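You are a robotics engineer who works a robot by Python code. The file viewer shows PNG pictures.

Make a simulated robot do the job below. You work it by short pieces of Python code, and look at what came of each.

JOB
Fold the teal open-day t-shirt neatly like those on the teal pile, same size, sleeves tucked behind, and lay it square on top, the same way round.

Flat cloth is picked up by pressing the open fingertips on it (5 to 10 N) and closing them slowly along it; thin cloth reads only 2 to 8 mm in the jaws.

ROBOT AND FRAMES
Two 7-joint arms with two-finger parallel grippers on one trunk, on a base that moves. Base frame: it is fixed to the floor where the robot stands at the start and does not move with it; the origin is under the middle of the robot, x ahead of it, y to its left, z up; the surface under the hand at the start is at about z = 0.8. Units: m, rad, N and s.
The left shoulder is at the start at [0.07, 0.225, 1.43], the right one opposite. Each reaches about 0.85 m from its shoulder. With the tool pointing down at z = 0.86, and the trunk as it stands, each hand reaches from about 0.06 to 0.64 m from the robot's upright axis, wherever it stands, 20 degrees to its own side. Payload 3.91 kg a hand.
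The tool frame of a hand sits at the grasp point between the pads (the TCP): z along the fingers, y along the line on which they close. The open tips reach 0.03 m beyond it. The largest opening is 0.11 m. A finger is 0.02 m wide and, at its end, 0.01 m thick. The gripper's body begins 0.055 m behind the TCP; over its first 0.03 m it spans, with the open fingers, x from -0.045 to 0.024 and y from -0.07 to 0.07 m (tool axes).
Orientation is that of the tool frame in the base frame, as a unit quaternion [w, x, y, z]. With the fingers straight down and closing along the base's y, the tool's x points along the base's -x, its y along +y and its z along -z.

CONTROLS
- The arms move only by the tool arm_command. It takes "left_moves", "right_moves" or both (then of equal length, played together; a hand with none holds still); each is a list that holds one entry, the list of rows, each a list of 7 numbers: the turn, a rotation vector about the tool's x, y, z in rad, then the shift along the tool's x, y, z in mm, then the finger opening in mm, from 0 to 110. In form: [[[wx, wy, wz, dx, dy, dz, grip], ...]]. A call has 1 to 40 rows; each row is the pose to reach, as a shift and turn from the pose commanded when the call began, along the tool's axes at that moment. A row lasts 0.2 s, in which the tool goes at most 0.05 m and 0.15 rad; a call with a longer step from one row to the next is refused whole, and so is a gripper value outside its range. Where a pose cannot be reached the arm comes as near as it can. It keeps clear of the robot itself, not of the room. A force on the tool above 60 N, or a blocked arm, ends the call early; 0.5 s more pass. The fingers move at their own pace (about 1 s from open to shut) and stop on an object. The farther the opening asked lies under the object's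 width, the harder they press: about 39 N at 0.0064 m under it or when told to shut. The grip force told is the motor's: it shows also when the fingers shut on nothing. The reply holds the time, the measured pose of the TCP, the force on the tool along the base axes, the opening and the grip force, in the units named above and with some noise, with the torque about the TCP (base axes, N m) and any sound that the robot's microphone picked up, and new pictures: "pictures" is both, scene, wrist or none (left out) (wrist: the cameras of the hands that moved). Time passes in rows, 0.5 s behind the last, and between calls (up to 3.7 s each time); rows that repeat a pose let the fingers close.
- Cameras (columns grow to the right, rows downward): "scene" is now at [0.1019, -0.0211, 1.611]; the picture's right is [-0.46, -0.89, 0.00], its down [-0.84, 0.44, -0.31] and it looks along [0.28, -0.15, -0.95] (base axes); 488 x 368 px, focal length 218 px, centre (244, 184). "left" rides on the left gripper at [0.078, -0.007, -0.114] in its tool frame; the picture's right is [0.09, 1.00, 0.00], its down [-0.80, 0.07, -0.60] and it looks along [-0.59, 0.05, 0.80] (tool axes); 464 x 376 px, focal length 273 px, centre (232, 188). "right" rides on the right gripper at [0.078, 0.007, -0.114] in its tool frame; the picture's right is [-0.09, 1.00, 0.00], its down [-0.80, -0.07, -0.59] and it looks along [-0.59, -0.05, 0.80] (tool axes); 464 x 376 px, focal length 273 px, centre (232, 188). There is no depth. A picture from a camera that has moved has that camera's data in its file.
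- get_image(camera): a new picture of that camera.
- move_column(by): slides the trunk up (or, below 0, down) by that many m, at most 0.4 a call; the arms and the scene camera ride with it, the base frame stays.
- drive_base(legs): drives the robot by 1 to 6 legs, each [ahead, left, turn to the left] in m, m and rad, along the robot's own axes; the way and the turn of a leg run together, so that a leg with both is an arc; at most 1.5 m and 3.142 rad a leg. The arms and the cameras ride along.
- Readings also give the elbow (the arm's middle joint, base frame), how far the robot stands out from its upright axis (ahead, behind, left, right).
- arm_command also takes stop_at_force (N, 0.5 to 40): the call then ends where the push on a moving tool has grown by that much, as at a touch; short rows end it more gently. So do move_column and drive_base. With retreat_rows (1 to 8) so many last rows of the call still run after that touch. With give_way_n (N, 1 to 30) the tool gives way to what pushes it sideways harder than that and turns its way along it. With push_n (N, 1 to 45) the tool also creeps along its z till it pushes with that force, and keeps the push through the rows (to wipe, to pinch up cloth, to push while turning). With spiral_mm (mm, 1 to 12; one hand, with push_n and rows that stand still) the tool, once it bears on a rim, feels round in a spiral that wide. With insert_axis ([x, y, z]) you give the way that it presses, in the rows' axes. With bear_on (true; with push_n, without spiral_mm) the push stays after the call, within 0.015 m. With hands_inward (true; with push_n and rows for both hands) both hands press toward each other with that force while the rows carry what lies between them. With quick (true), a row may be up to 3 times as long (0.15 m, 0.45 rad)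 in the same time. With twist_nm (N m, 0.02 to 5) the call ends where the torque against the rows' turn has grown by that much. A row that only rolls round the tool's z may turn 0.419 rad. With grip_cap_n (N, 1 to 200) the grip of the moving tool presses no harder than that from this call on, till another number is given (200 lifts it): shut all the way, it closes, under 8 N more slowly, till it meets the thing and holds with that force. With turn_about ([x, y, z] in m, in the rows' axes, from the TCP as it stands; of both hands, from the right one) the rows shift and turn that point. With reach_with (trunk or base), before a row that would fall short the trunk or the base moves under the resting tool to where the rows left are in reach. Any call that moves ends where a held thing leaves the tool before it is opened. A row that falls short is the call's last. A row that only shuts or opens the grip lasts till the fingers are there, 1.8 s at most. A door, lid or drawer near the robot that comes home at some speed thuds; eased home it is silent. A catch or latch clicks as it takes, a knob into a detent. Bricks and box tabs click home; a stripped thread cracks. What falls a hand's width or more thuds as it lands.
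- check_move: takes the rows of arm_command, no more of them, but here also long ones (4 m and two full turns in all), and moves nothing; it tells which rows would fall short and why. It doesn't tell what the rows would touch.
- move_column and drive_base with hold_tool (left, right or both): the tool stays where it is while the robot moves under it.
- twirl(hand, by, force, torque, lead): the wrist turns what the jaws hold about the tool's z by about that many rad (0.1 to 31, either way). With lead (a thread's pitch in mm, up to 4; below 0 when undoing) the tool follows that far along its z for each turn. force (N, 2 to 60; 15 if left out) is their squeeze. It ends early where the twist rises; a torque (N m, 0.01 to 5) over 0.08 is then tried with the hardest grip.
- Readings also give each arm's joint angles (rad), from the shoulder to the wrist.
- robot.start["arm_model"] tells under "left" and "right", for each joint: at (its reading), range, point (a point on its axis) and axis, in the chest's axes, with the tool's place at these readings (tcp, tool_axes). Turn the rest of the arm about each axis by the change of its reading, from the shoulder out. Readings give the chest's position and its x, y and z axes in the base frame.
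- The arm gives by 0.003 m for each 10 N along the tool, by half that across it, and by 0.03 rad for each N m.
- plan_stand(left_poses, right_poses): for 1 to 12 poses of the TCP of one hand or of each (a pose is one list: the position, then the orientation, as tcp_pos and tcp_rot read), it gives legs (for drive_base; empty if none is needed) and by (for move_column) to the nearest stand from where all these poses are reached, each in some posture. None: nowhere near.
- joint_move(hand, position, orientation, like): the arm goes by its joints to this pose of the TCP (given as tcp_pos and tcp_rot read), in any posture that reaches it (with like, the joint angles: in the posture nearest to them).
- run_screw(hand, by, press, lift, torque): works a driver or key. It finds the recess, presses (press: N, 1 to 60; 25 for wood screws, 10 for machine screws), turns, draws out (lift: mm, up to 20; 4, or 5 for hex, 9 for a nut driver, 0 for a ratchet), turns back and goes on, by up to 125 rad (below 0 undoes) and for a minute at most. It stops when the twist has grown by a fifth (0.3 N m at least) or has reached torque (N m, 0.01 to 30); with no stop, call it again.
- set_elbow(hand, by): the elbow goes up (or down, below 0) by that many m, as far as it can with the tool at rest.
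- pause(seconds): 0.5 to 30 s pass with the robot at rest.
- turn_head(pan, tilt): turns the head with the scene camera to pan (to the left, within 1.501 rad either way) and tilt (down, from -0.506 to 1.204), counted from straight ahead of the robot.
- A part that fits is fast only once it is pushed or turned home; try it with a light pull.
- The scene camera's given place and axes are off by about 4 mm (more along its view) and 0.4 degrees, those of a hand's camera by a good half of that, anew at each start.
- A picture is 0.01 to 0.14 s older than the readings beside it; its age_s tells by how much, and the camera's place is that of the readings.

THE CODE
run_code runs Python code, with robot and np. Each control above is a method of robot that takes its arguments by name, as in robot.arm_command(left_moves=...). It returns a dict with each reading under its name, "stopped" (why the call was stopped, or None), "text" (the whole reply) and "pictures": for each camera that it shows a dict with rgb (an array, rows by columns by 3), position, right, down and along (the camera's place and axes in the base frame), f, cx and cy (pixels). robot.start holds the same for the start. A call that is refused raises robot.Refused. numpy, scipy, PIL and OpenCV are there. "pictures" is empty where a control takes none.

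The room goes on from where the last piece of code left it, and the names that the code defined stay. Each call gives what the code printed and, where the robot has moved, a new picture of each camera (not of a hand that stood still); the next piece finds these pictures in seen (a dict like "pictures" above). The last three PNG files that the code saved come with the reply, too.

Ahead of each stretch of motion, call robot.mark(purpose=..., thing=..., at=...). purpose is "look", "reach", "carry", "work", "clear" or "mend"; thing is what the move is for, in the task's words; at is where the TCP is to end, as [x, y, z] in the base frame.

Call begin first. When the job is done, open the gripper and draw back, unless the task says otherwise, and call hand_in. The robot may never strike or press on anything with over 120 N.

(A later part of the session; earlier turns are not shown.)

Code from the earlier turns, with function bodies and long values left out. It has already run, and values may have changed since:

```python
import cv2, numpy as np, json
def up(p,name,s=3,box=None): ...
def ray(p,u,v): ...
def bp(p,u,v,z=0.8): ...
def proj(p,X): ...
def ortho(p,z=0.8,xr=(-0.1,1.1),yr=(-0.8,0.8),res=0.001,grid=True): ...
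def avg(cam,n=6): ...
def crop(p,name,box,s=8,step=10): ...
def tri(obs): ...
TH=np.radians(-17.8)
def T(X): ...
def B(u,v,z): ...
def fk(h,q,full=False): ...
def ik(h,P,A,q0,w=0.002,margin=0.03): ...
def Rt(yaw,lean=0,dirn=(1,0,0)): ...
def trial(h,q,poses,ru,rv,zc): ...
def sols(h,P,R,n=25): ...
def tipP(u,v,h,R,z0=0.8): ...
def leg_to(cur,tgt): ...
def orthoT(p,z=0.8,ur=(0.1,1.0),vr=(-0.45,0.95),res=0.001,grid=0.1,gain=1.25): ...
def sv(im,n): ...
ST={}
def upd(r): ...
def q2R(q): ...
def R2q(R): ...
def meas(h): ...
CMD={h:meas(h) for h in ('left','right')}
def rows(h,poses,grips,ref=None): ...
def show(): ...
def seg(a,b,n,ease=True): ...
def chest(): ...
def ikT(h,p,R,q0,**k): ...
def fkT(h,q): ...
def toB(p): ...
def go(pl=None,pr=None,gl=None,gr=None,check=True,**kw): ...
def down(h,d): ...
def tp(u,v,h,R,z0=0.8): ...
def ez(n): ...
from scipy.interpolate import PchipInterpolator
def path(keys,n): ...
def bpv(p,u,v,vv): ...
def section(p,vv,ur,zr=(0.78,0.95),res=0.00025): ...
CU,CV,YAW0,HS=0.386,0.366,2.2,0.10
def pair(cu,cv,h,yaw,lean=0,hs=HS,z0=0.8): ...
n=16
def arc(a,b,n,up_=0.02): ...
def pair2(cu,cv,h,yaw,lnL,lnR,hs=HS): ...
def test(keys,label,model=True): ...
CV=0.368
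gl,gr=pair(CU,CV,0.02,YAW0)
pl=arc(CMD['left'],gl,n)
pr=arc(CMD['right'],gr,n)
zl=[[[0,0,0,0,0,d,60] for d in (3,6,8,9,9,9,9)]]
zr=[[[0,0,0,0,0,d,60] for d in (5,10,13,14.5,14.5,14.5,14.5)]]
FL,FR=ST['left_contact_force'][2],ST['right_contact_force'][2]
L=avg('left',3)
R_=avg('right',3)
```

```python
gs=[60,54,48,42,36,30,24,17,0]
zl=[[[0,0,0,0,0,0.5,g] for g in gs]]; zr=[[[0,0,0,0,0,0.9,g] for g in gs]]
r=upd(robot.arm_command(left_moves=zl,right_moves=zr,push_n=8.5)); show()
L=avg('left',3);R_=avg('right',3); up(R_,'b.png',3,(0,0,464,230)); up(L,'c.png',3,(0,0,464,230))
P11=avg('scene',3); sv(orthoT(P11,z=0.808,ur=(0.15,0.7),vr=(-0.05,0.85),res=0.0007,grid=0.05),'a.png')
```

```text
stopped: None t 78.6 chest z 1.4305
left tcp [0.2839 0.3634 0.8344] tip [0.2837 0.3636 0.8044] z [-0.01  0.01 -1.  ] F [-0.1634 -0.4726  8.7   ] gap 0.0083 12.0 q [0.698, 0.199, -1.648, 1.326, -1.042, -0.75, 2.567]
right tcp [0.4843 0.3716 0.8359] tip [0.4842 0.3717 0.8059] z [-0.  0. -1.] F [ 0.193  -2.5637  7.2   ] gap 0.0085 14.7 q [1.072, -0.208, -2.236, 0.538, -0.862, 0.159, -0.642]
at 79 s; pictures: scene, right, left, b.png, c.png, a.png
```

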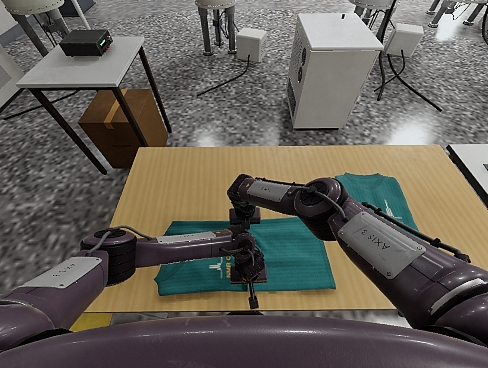

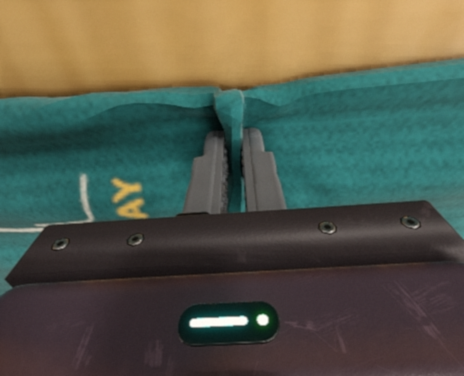

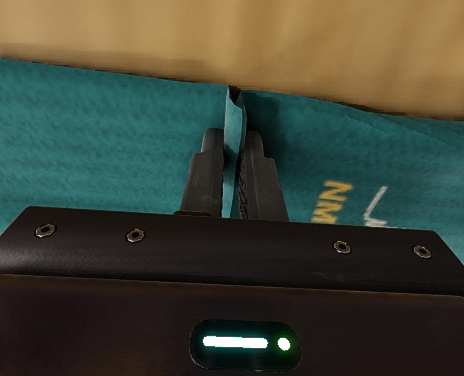

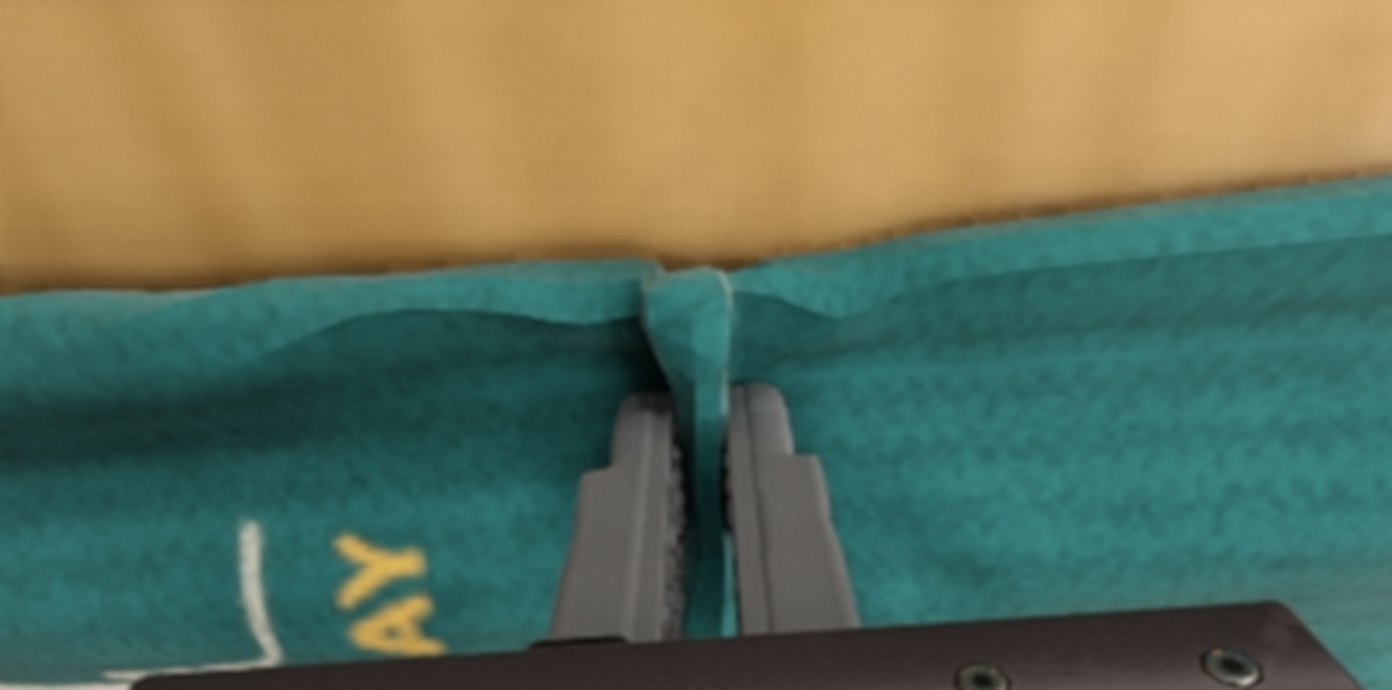

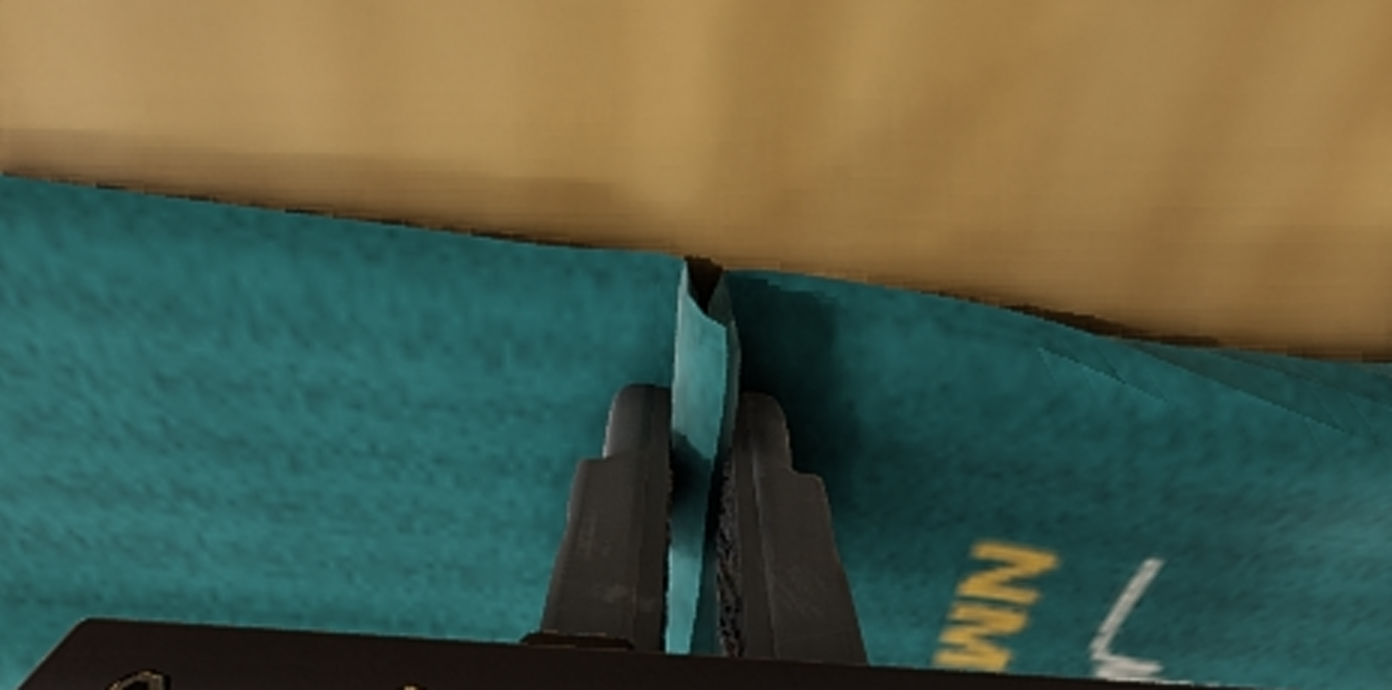

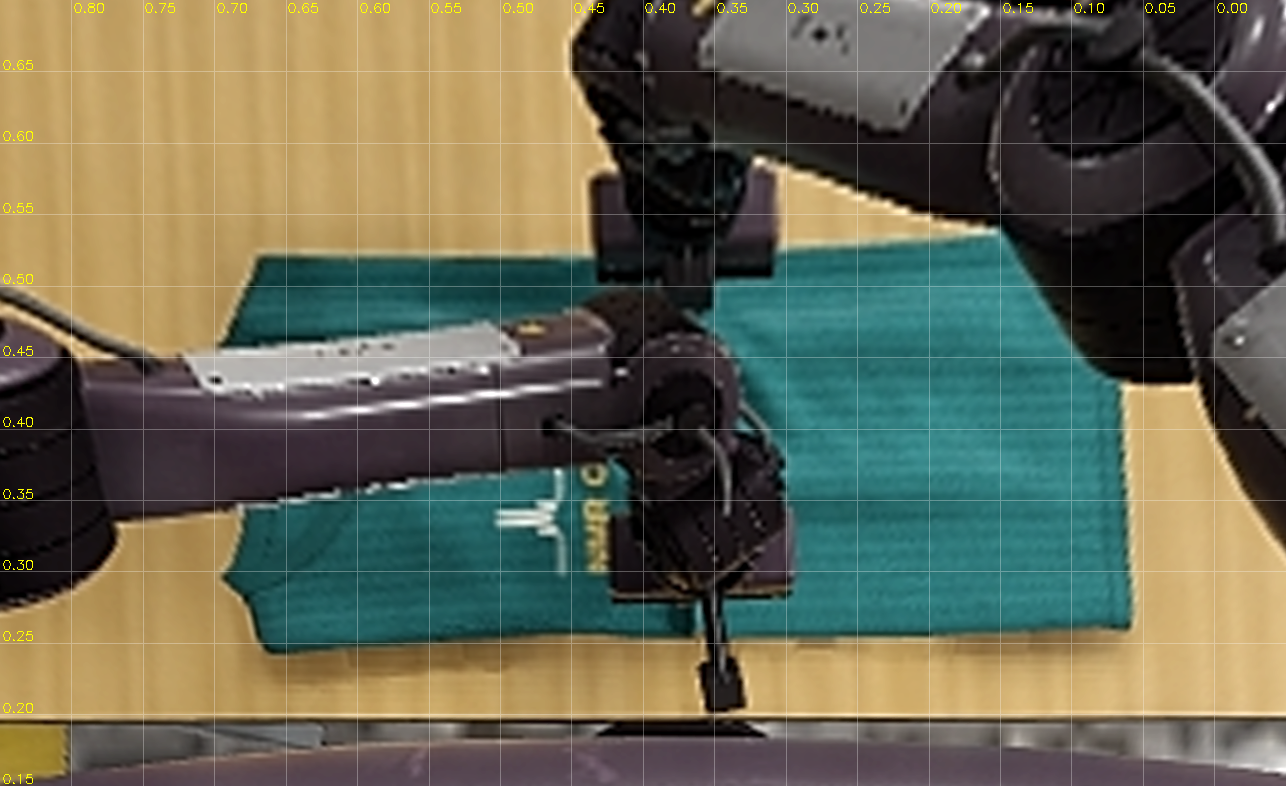

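```python
for h in CMD: CMD[h]=meas(h)
CU,CV,HS=0.384,0.3677,0.1003
def curve(keys,n,wts):
    k=np.array(keys,float); d=np.r_[0,np.cumsum(np.linalg.norm(np.diff(k*wts,axis=0),axis=1))]; d/=d[-1]
    return PchipInterpolator(d,k)(ez(n))
W=np.array([1,1,1,0.004,0.002,0.002])
keys=[(CU,CV,0.005,2.3,0,0),(CU,CV+0.018,0.1,2.3,-8,0),(CU,CV+0.04,0.2,2.3,-19,0),(CU+0.006,CV+0.06,0.32,2.3,-30,0),(CU+0.03,CV+0.06,0.37,-4,-28,0)]
K=curve(keys,22,W)
pl=[pair2(*k,hs=HS+0.001)[0] for k in K]; pr=[pair2(*k,hs=HS+0.001)[1] for k in K]
robot.mark(purpose="work",thing="fold the teal t-shirt in half by lifting its mid-line",at=toB(pr[-1][0]))
r=go(pl,pr,0,0); show(); KL=K[-1]
L=avg('left',3);R_=avg('right',3); up(R_,'b.png',3,(0,0,464,230)); up(L,'c.png',3,(0,0,464,230))
P11=avg('scene',3); up(P11,'a.png',4,(90,130,400,330))
```

```text
stopped: None t 84.2 chest z 1.4294
left tcp [0.3137 0.4495 1.1929] tip [0.3127 0.4354 1.1665] z [-0.03 -0.47 -0.88] F [-0.4726  0.1634 -2.6   ] gap 0.008 11.2 q [1.159, 0.977, -1.121, 2.386, -1.332, 0.049, 2.875]
right tcp [0.5138 0.4207 1.1975] tip [0.5139 0.4207 1.1675] z [ 0.  0. -1.] F [-0.3267 -0.9451 -2.6   ] gap 0.0078 12.3 q [1.929, -0.059, -2.009, 1.236, -1.246, 0.48, -0.211]
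at 85 s; pictures: scene, right, left, b.png, c.png, a.png
```

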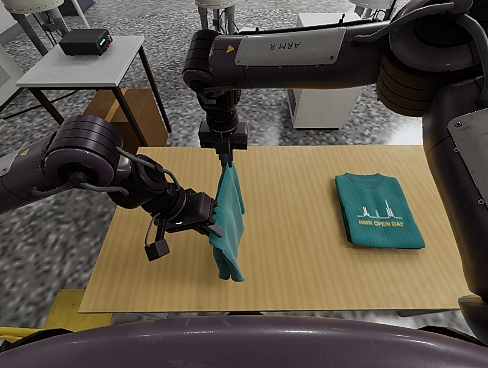

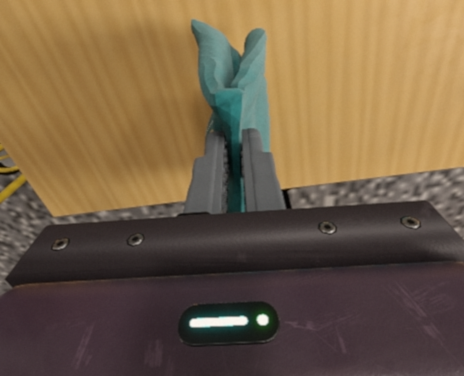

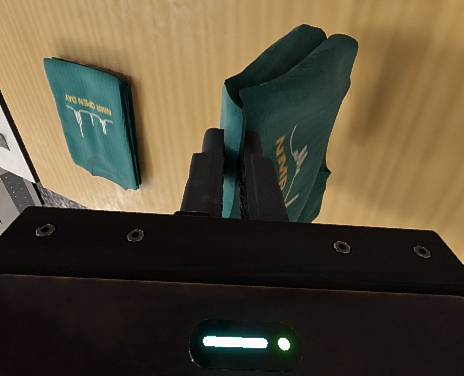

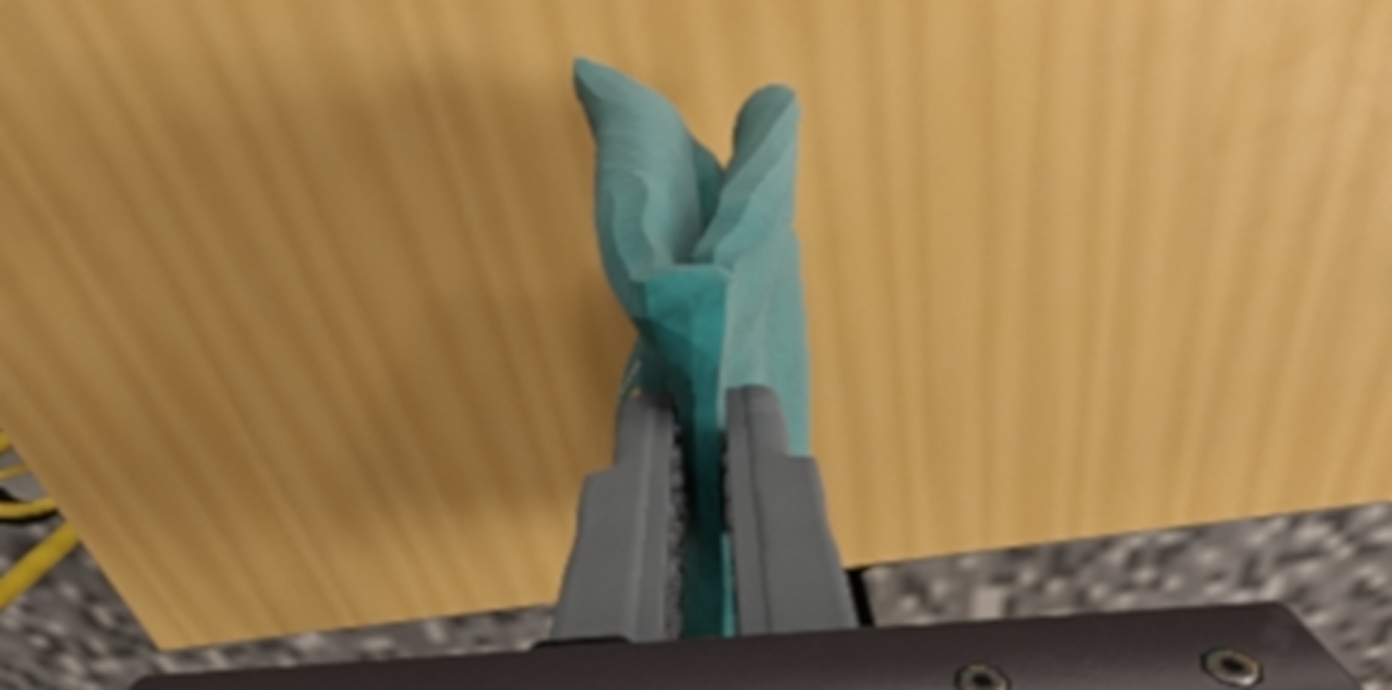

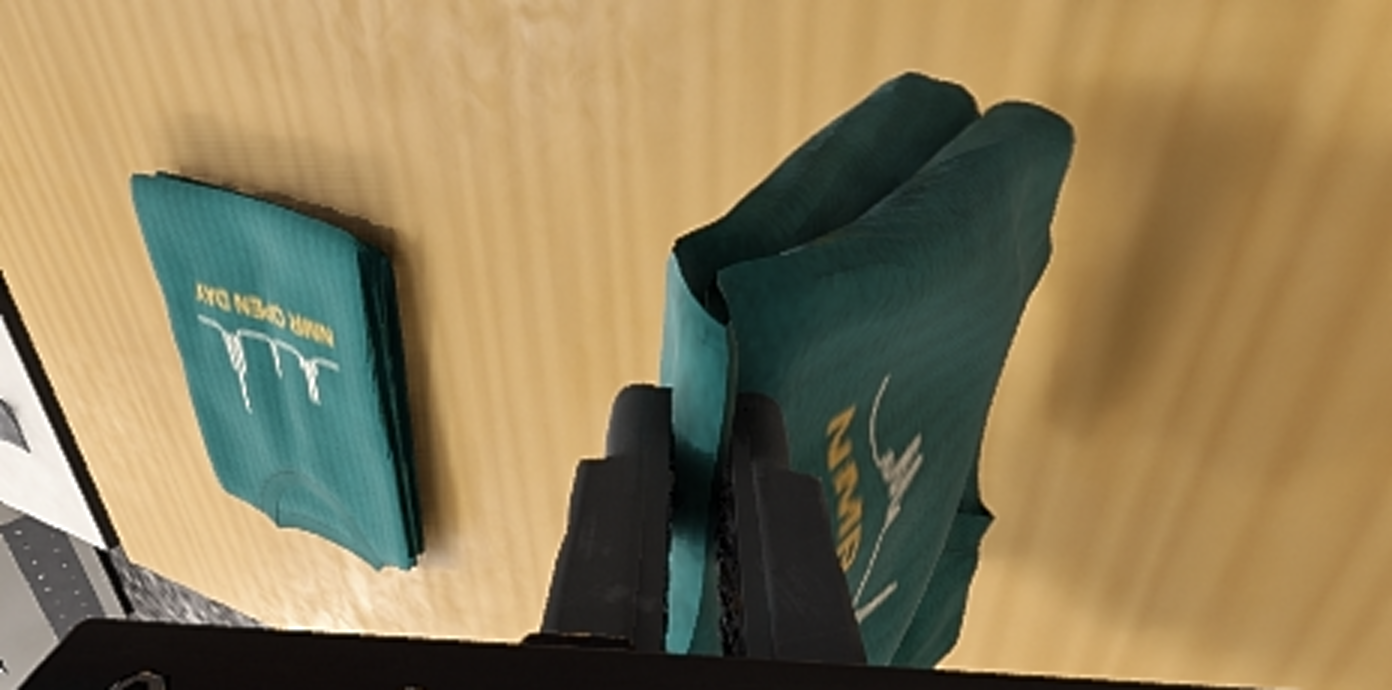

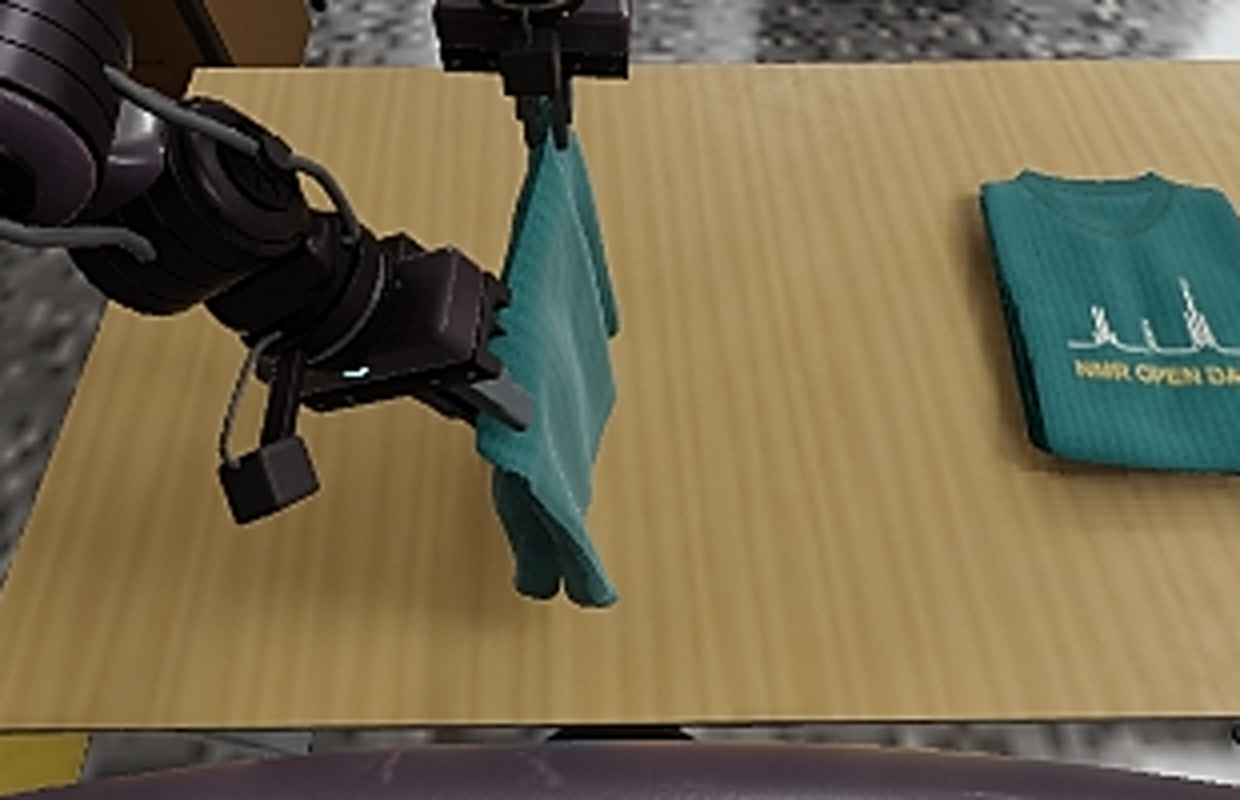

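```python
keys=[tuple(KL),(0.46,0.425,0.395,-25,-16,6),(0.54,0.405,0.41,-56,3,16),(0.66,0.385,0.415,-82,22,27),(0.775,0.378,0.415,-90,35,35)]
K=curve(keys,28,W)
pl=[pair2(*k,hs=HS+0.001)[0] for k in K]; pr=[pair2(*k,hs=HS+0.001)[1] for k in K]
robot.mark(purpose="carry",thing="folded teal t-shirt to the teal pile",at=toB([0.40,-0.265,0.885]))
r=go(pl,pr,0,0); show(); KL=K[-1]
r=upd(robot.turn_head(pan=-0.6,tilt=0.9))
P12=avg('scene',3); up(P12,'a.png',3)
L=avg('left',3);R_=avg('right',3); up(R_,'b.png',2,(0,0,464,230)); up(L,'c.png',2,(0,0,464,230))
```

```text
stopped: None t 91.6 chest z 1.4303
left tcp [0.758  0.4829 1.2369] tip [0.7752 0.483  1.2123] z [ 0.57  0.   -0.82] F [-2.0746 -1.7164 -1.6   ] gap 0.0078 10.4 q [1.873, 0.127, -2.203, 0.895, -0.85, 0.127, 0.934]
right tcp [0.7576 0.2757 1.2371] tip [0.7748 0.2758 1.2125] z [ 0.57  0.   -0.82] F [ 0.3844  0.4385 -2.2   ] gap 0.0076 10.7 q [1.756, 0.141, -1.915, 0.803, -0.984, -0.04, 0.719]
at 93 s; pictures: scene, right, left, a.png, b.png, c.png
```

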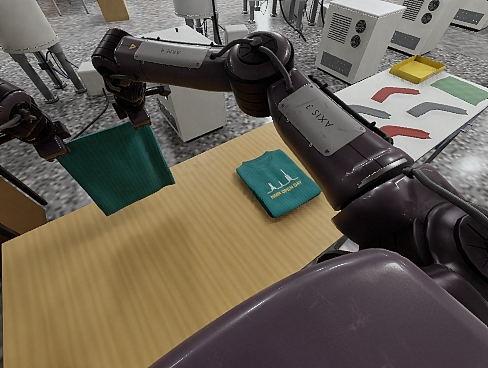

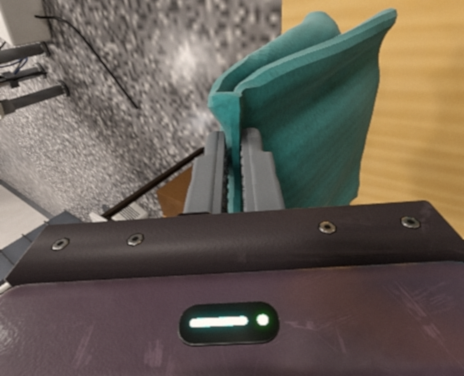

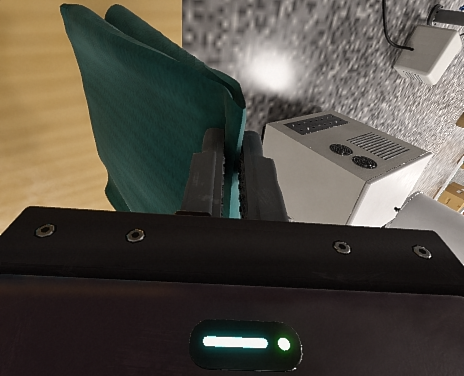

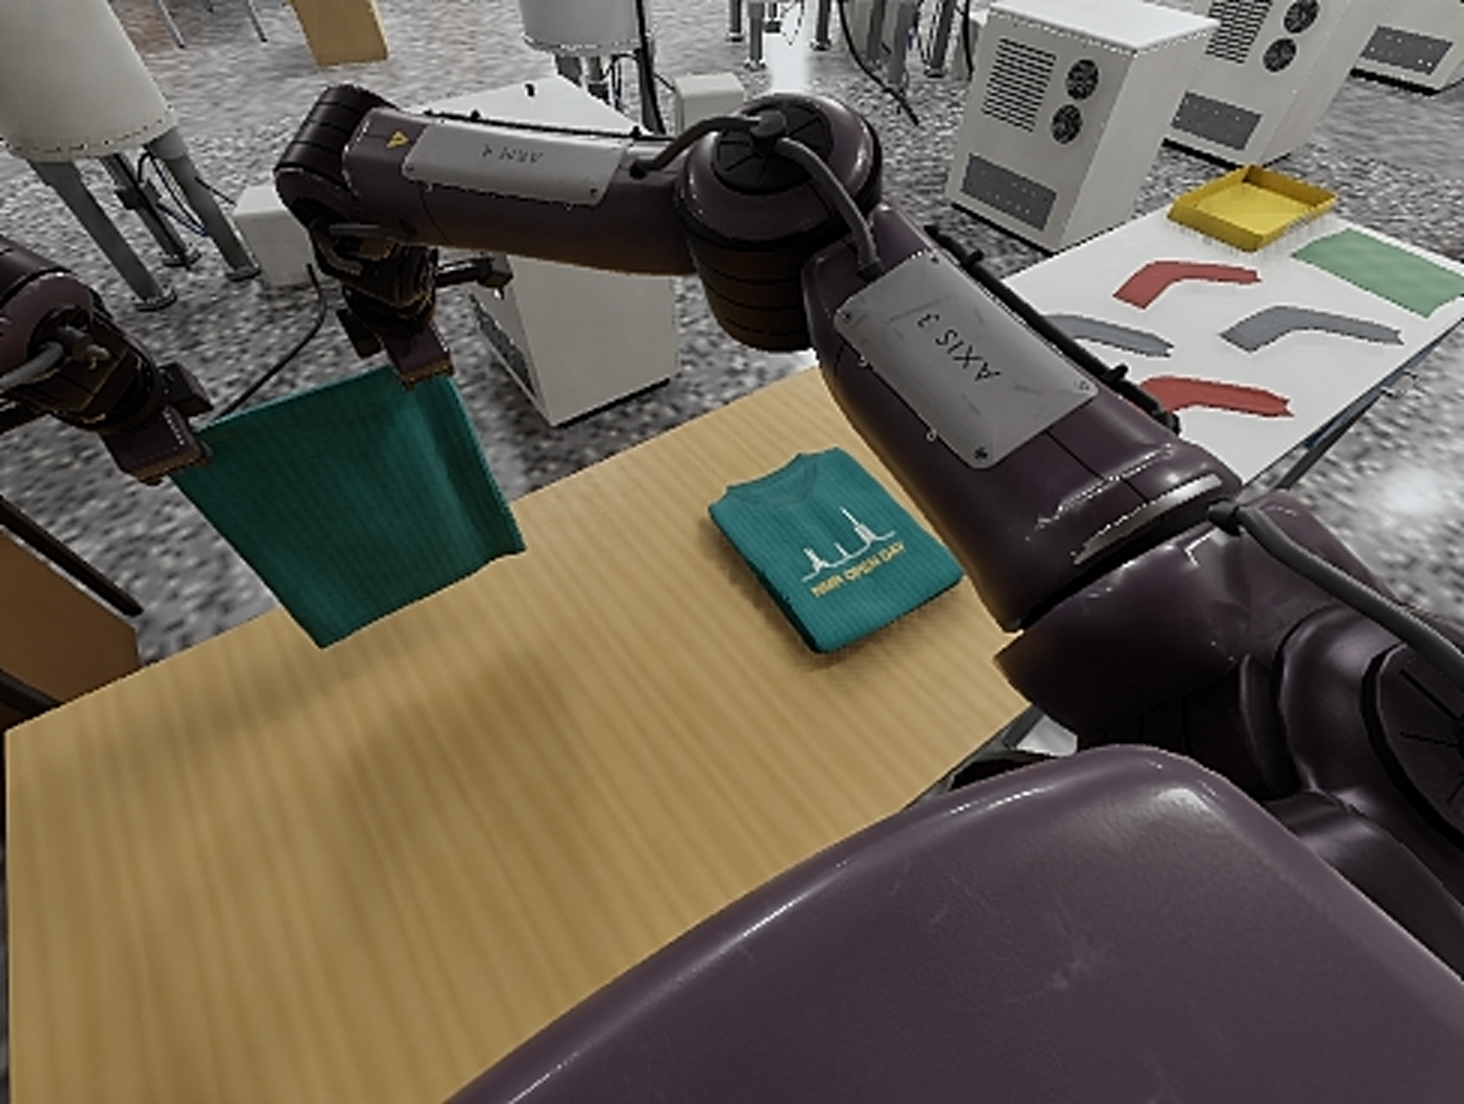

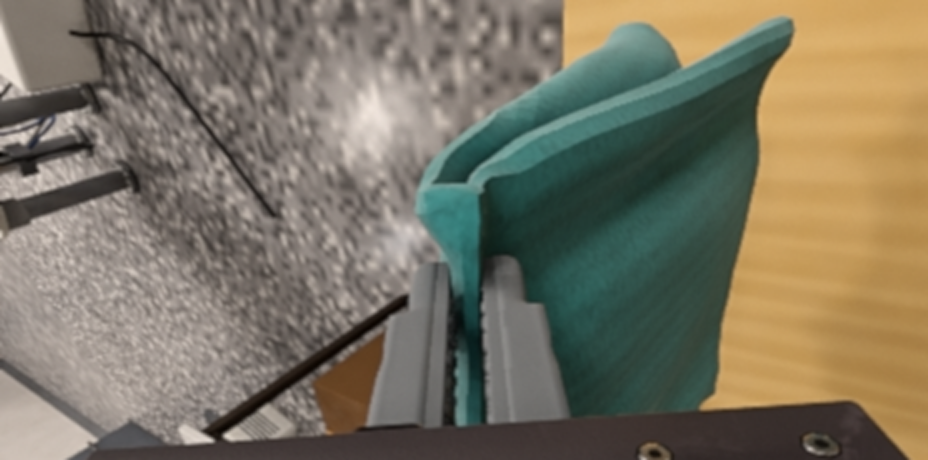

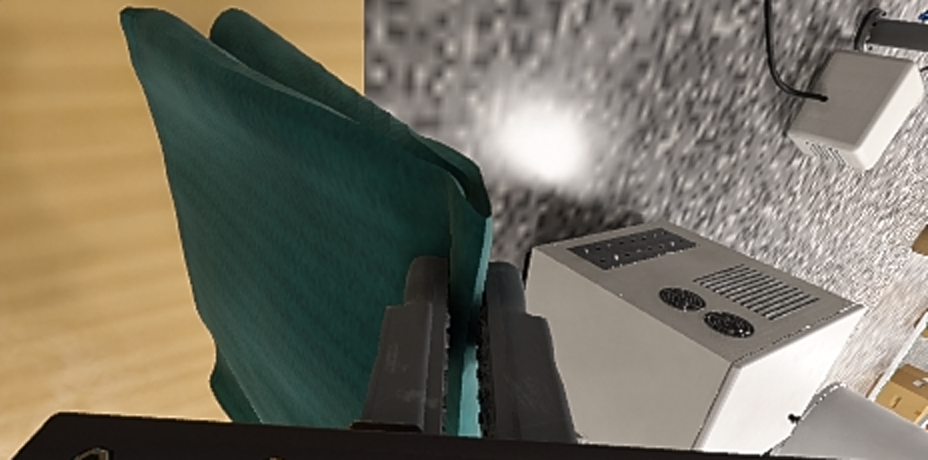

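```python
print('hem L',[T(x) if i==0 else x for i,x in enumerate(tri([(P12,322/3-.33,647/3-.33),(L,62,5)]))])
print('hem R',[T(x) if i==0 else x for i,x in enumerate(tri([(P12,524/3-.33,549/3-.33),(R_,395,10)]))])
tg=B(-0.008,-0.146,0)
leg=leg_to(ST['robot x, y, heading'],[tg[0],tg[1],TH-np.radians(3.2)]); print(leg)
robot.mark(purpose="carry",thing="folded teal t-shirt to the teal pile",at=toB([0.40,-0.265,0.885]))
r=upd(robot.drive_base(legs=[leg])); show()
r=upd(robot.turn_head(pan=0.0,tilt=0.95)); show()
for h in CMD: CMD[h]=meas(h)
P13=avg('scene',5); up(P13,'a.png',4,(110,60,380,300)); sv(orthoT(P13,z=0.84,ur=(0.3,0.85),vr=(-0.45,0.1),res=0.0005,grid=0.05),'b.png')
```

```text
hem L [array([0.7467, 0.5217, 0.9091]), [0.0041, 0.0041]]
hem R [array([0.7528, 0.2415, 0.9066]), [0.0028, 0.0028]]
[0.020230496108344216, -0.5217889443564396, -0.04851914291880921]
stopped: None t 97.2 chest z 1.4303
left tcp [ 0.7671 -0.0736  1.237 ] tip [ 0.7843 -0.0743  1.2124] z [ 0.57 -0.02 -0.82] F [-0.6936  0.1974 -4.    ] gap 0.0078 10.5 q [1.873, 0.129, -2.203, 0.897, -0.852, 0.127, 0.935]
right tcp [ 0.7584 -0.2804  1.2369] tip [ 0.7756 -0.281   1.2123] z [ 0.57 -0.02 -0.82] F [ 2.1724 -0.8779 -2.8   ] gap 0.0076 10.9 q [1.756, 0.141, -1.915, 0.803, -0.984, -0.04, 0.719]
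stopped: None t 99.1 chest z 1.4303
left tcp [ 0.7666 -0.0732  1.237 ] tip [ 0.7838 -0.0738  1.2124] z [ 0.57 -0.02 -0.82] F [-0.3538 -0.5337 -3.8   ] gap 0.0078 10.7 q [1.873, 0.129, -2.203, 0.901, -0.852, 0.126, 0.935]
right tcp [ 0.7583 -0.2795  1.2372] tip [ 0.7755 -0.2801  1.2126] z [ 0.57 -0.02 -0.82] F [ 2.8624 -1.3916 -2.5   ] gap 0.0076 10.8 q [1.756, 0.141, -1.915, 0.803, -0.984, -0.042, 0.719]
at 99 s; pictures: scene, right, left, a.png, b.png
```

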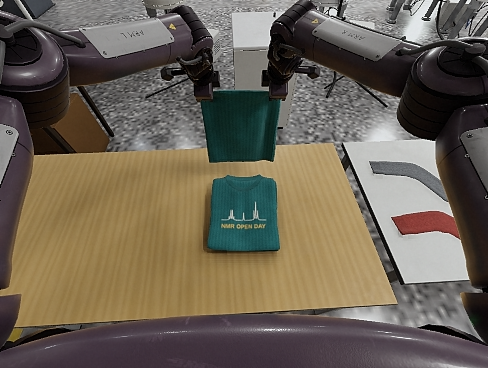

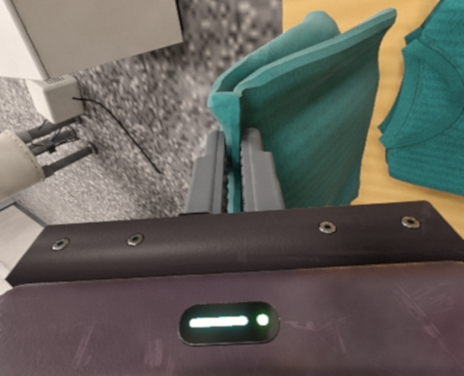

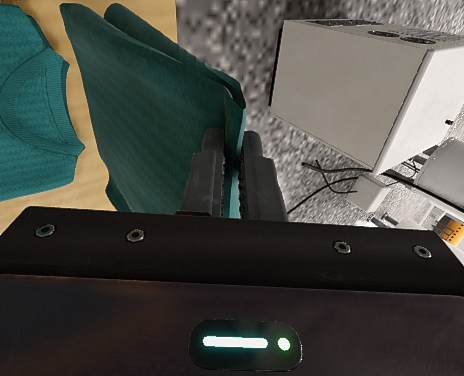

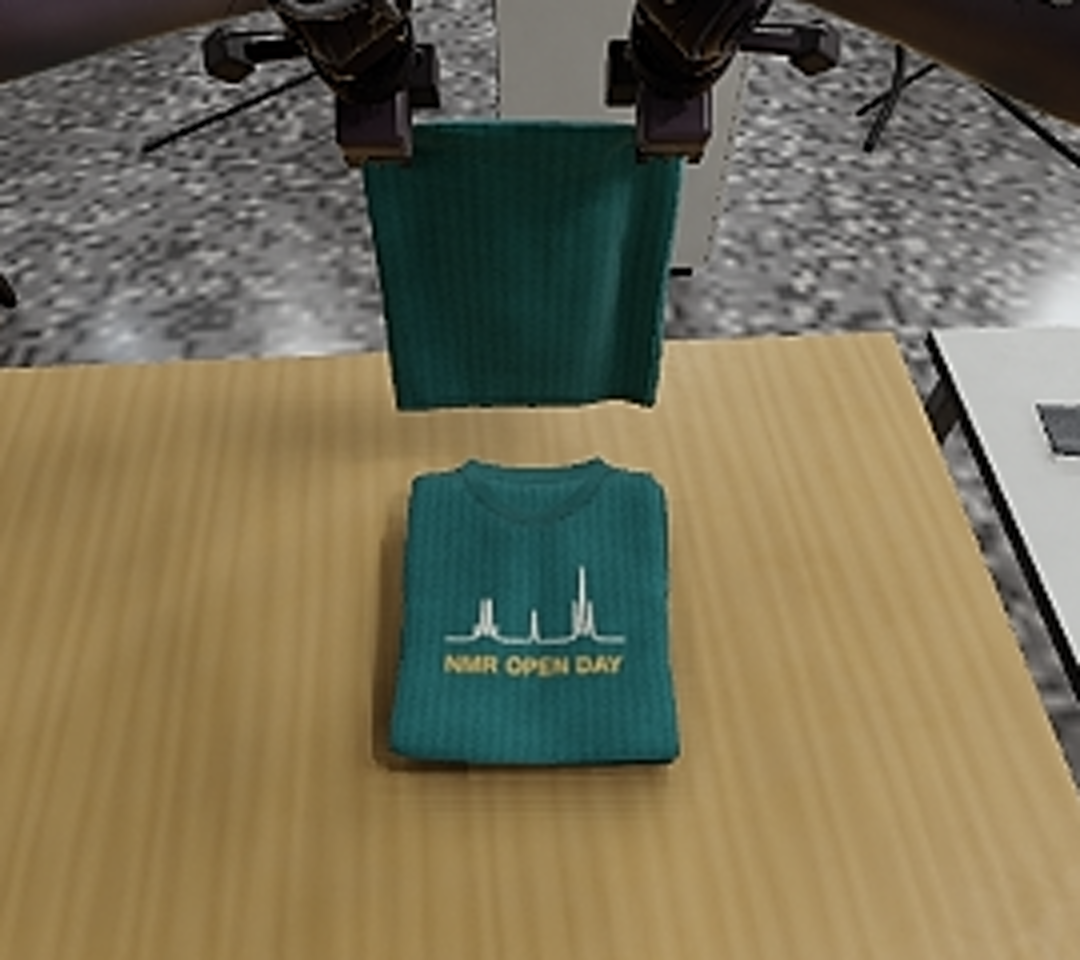

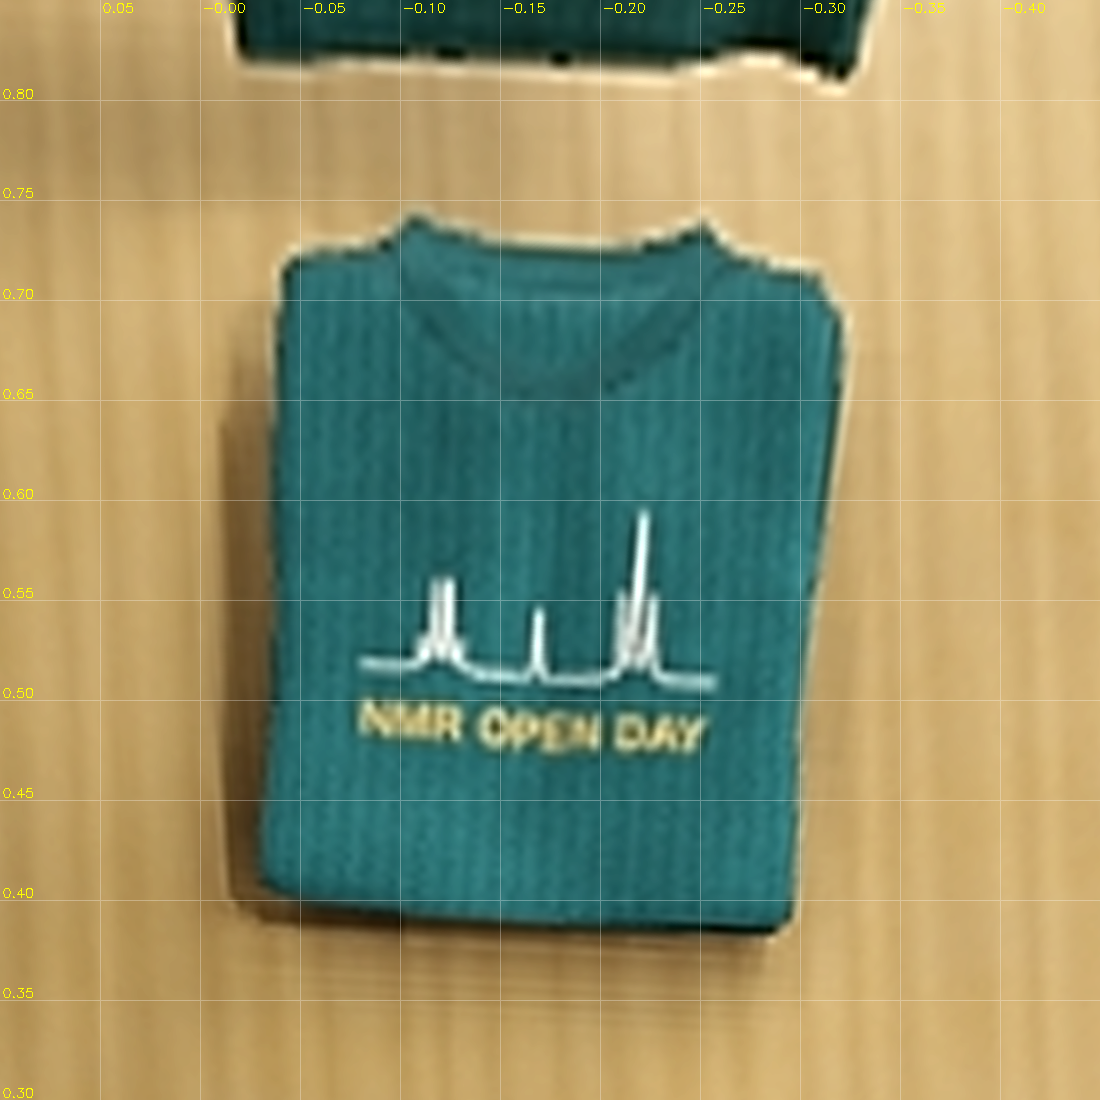

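```python
L=avg('left',5);R_=avg('right',5)
crop(L,'a.png',(0,0,140,210),5); crop(R_,'b.png',(350,0,464,210),5)
for n_,o in (('neck left',[(L,67,64),(R_,379,127)]),('neck right',[(L,85,148),(R_,405,38)])):
    X,e=tri(o); print(n_,T(X),e)
sv(np.hstack([orthoT(L,z=0.832,ur=(0.55,0.8),vr=(-0.37,0.02),res=0.0006,grid=0.05),orthoT(R_,z=0.832,ur=(0.55,0.8),vr=(-0.37,0.02),res=0.0006,grid=0.05)]),'c.png')
PA=-2.8
def pv(u): return -0.1625+np.tan(np.radians(PA))*(u-0.393)
def lay(u,z,ln,hs=0.1015,dv=0.0): return pair(u,pv(u)+dv,z-0.8,-90+PA,ln,hs)
K=path([(0.78,1.2124,35),(0.797,1.165,39),(0.785,1.135,40),(0.742,1.120,40),(0.69,1.088,40),(0.59,1.01,40)],20)
K2=path([(0.59,1.01,40),(0.49,0.922,42),(0.445,0.885,44),(0.411,0.863,45)],14)
pl=[lay(*k)[0] for k in list(K)+list(K2)]; pr=[lay(*k)[1] for k in list(K)+list(K2)]
print(robot.check_move(left_moves=[rows('left',pl,[0]*34)],right_moves=[rows('right',pr,[0]*34)])['text'])
print(pl[0][0],CMD['left'][0],pr[0][0],CMD['right'][0])
```

```text
neck left [ 0.758  -0.1207  0.7916] [0.0019, 0.0019]
neck right [ 0.7462 -0.2685  0.7988] [0.0014, 0.0014]
every row is in reach
[ 0.7722 -0.0794  1.2303] [ 0.7666 -0.0732  1.237 ] [ 0.7623 -0.2822  1.2303] [ 0.7583 -0.2795  1.2372]
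at 99 s; pictures: scene, a.png, b.png, c.png
```

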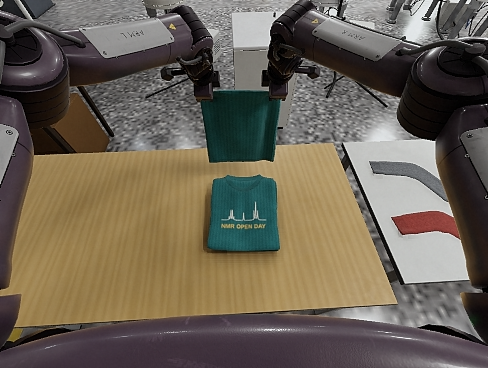

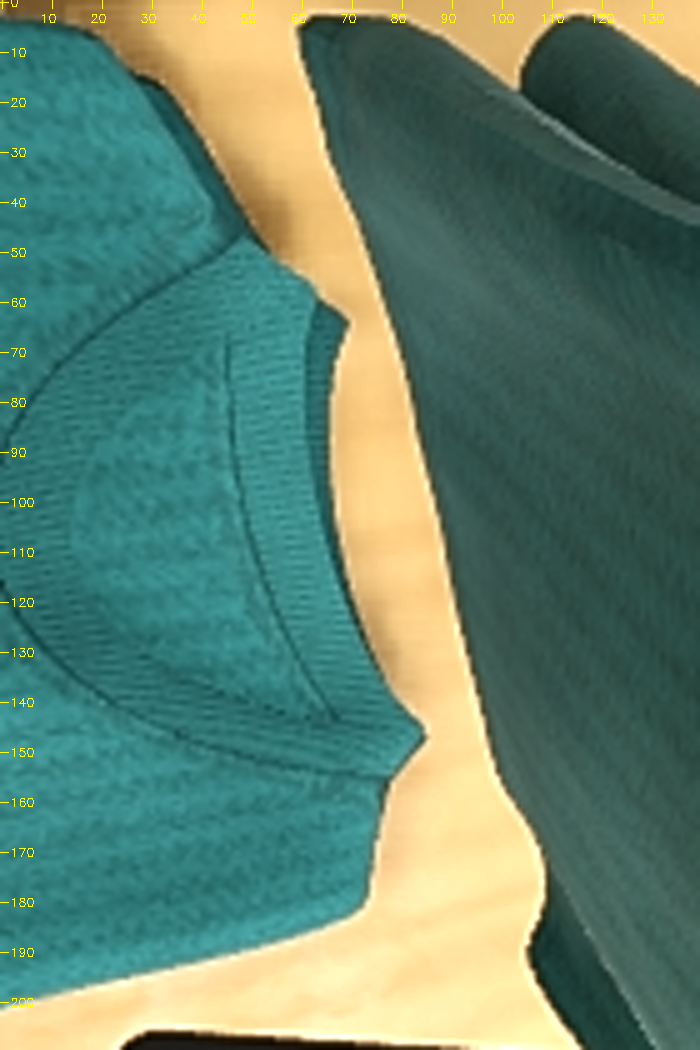

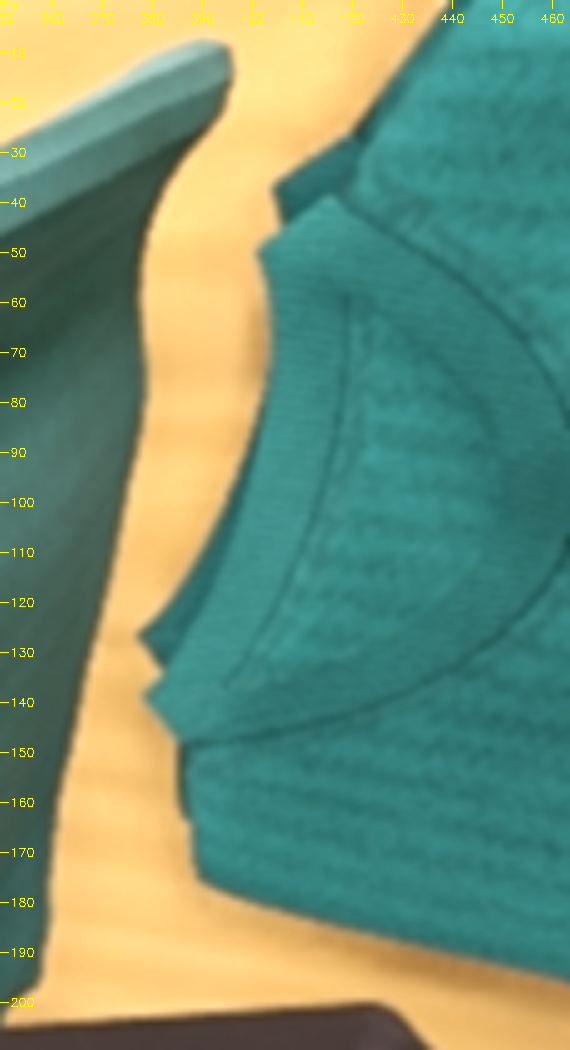

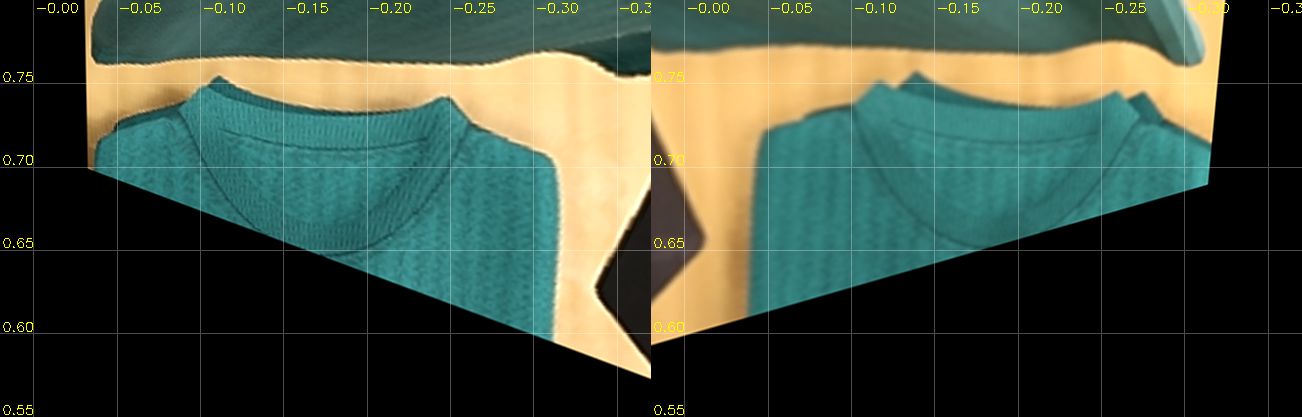

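```python
K=path([(0.78,1.2124,35),(0.795,1.163,39),(0.783,1.131,40),(0.742,1.114,40),(0.69,1.083,40),(0.59,1.008,40)],22)
hs_=np.linspace(0.103,0.1012,22)
pl=[lay(*k,hs=x)[0] for k,x in zip(K,hs_)]; pr=[lay(*k,hs=x)[1] for k,x in zip(K,hs_)]
robot.mark(purpose="carry",thing="lay the folded teal t-shirt on the teal pile",at=toB(lay(0.411,0.863,45)[1][0]))
r=go(pl,pr,0,0); show()
L=avg('left',3);R_=avg('right',3); up(R_,'b.png',3,(0,0,464,230)); up(L,'c.png',3,(0,0,464,230))
P14=avg('scene',3); up(P14,'a.png',6,(160,120,330,280))
```

```text
stopped: None t 104.7 chest z 1.4296
left tcp [ 0.5767 -0.0694  1.0309] tip [ 0.596  -0.0704  1.0079] z [ 0.64 -0.03 -0.77] F [ 1.547  -0.2385 -2.6   ] gap 0.0078 10.7 q [1.552, 0.454, -2.169, 1.649, -0.642, -0.7, 1.058]
right tcp [ 0.5647 -0.2719  1.0306] tip [ 0.584  -0.2727  1.0076] z [ 0.64 -0.03 -0.77] F [ 2.458  -0.7862 -1.    ] gap 0.0076 10.4 q [1.497, 0.473, -2.096, 1.648, -0.663, -0.733, 1.005]
at 105 s; pictures: scene, right, left, b.png, c.png, a.png
```

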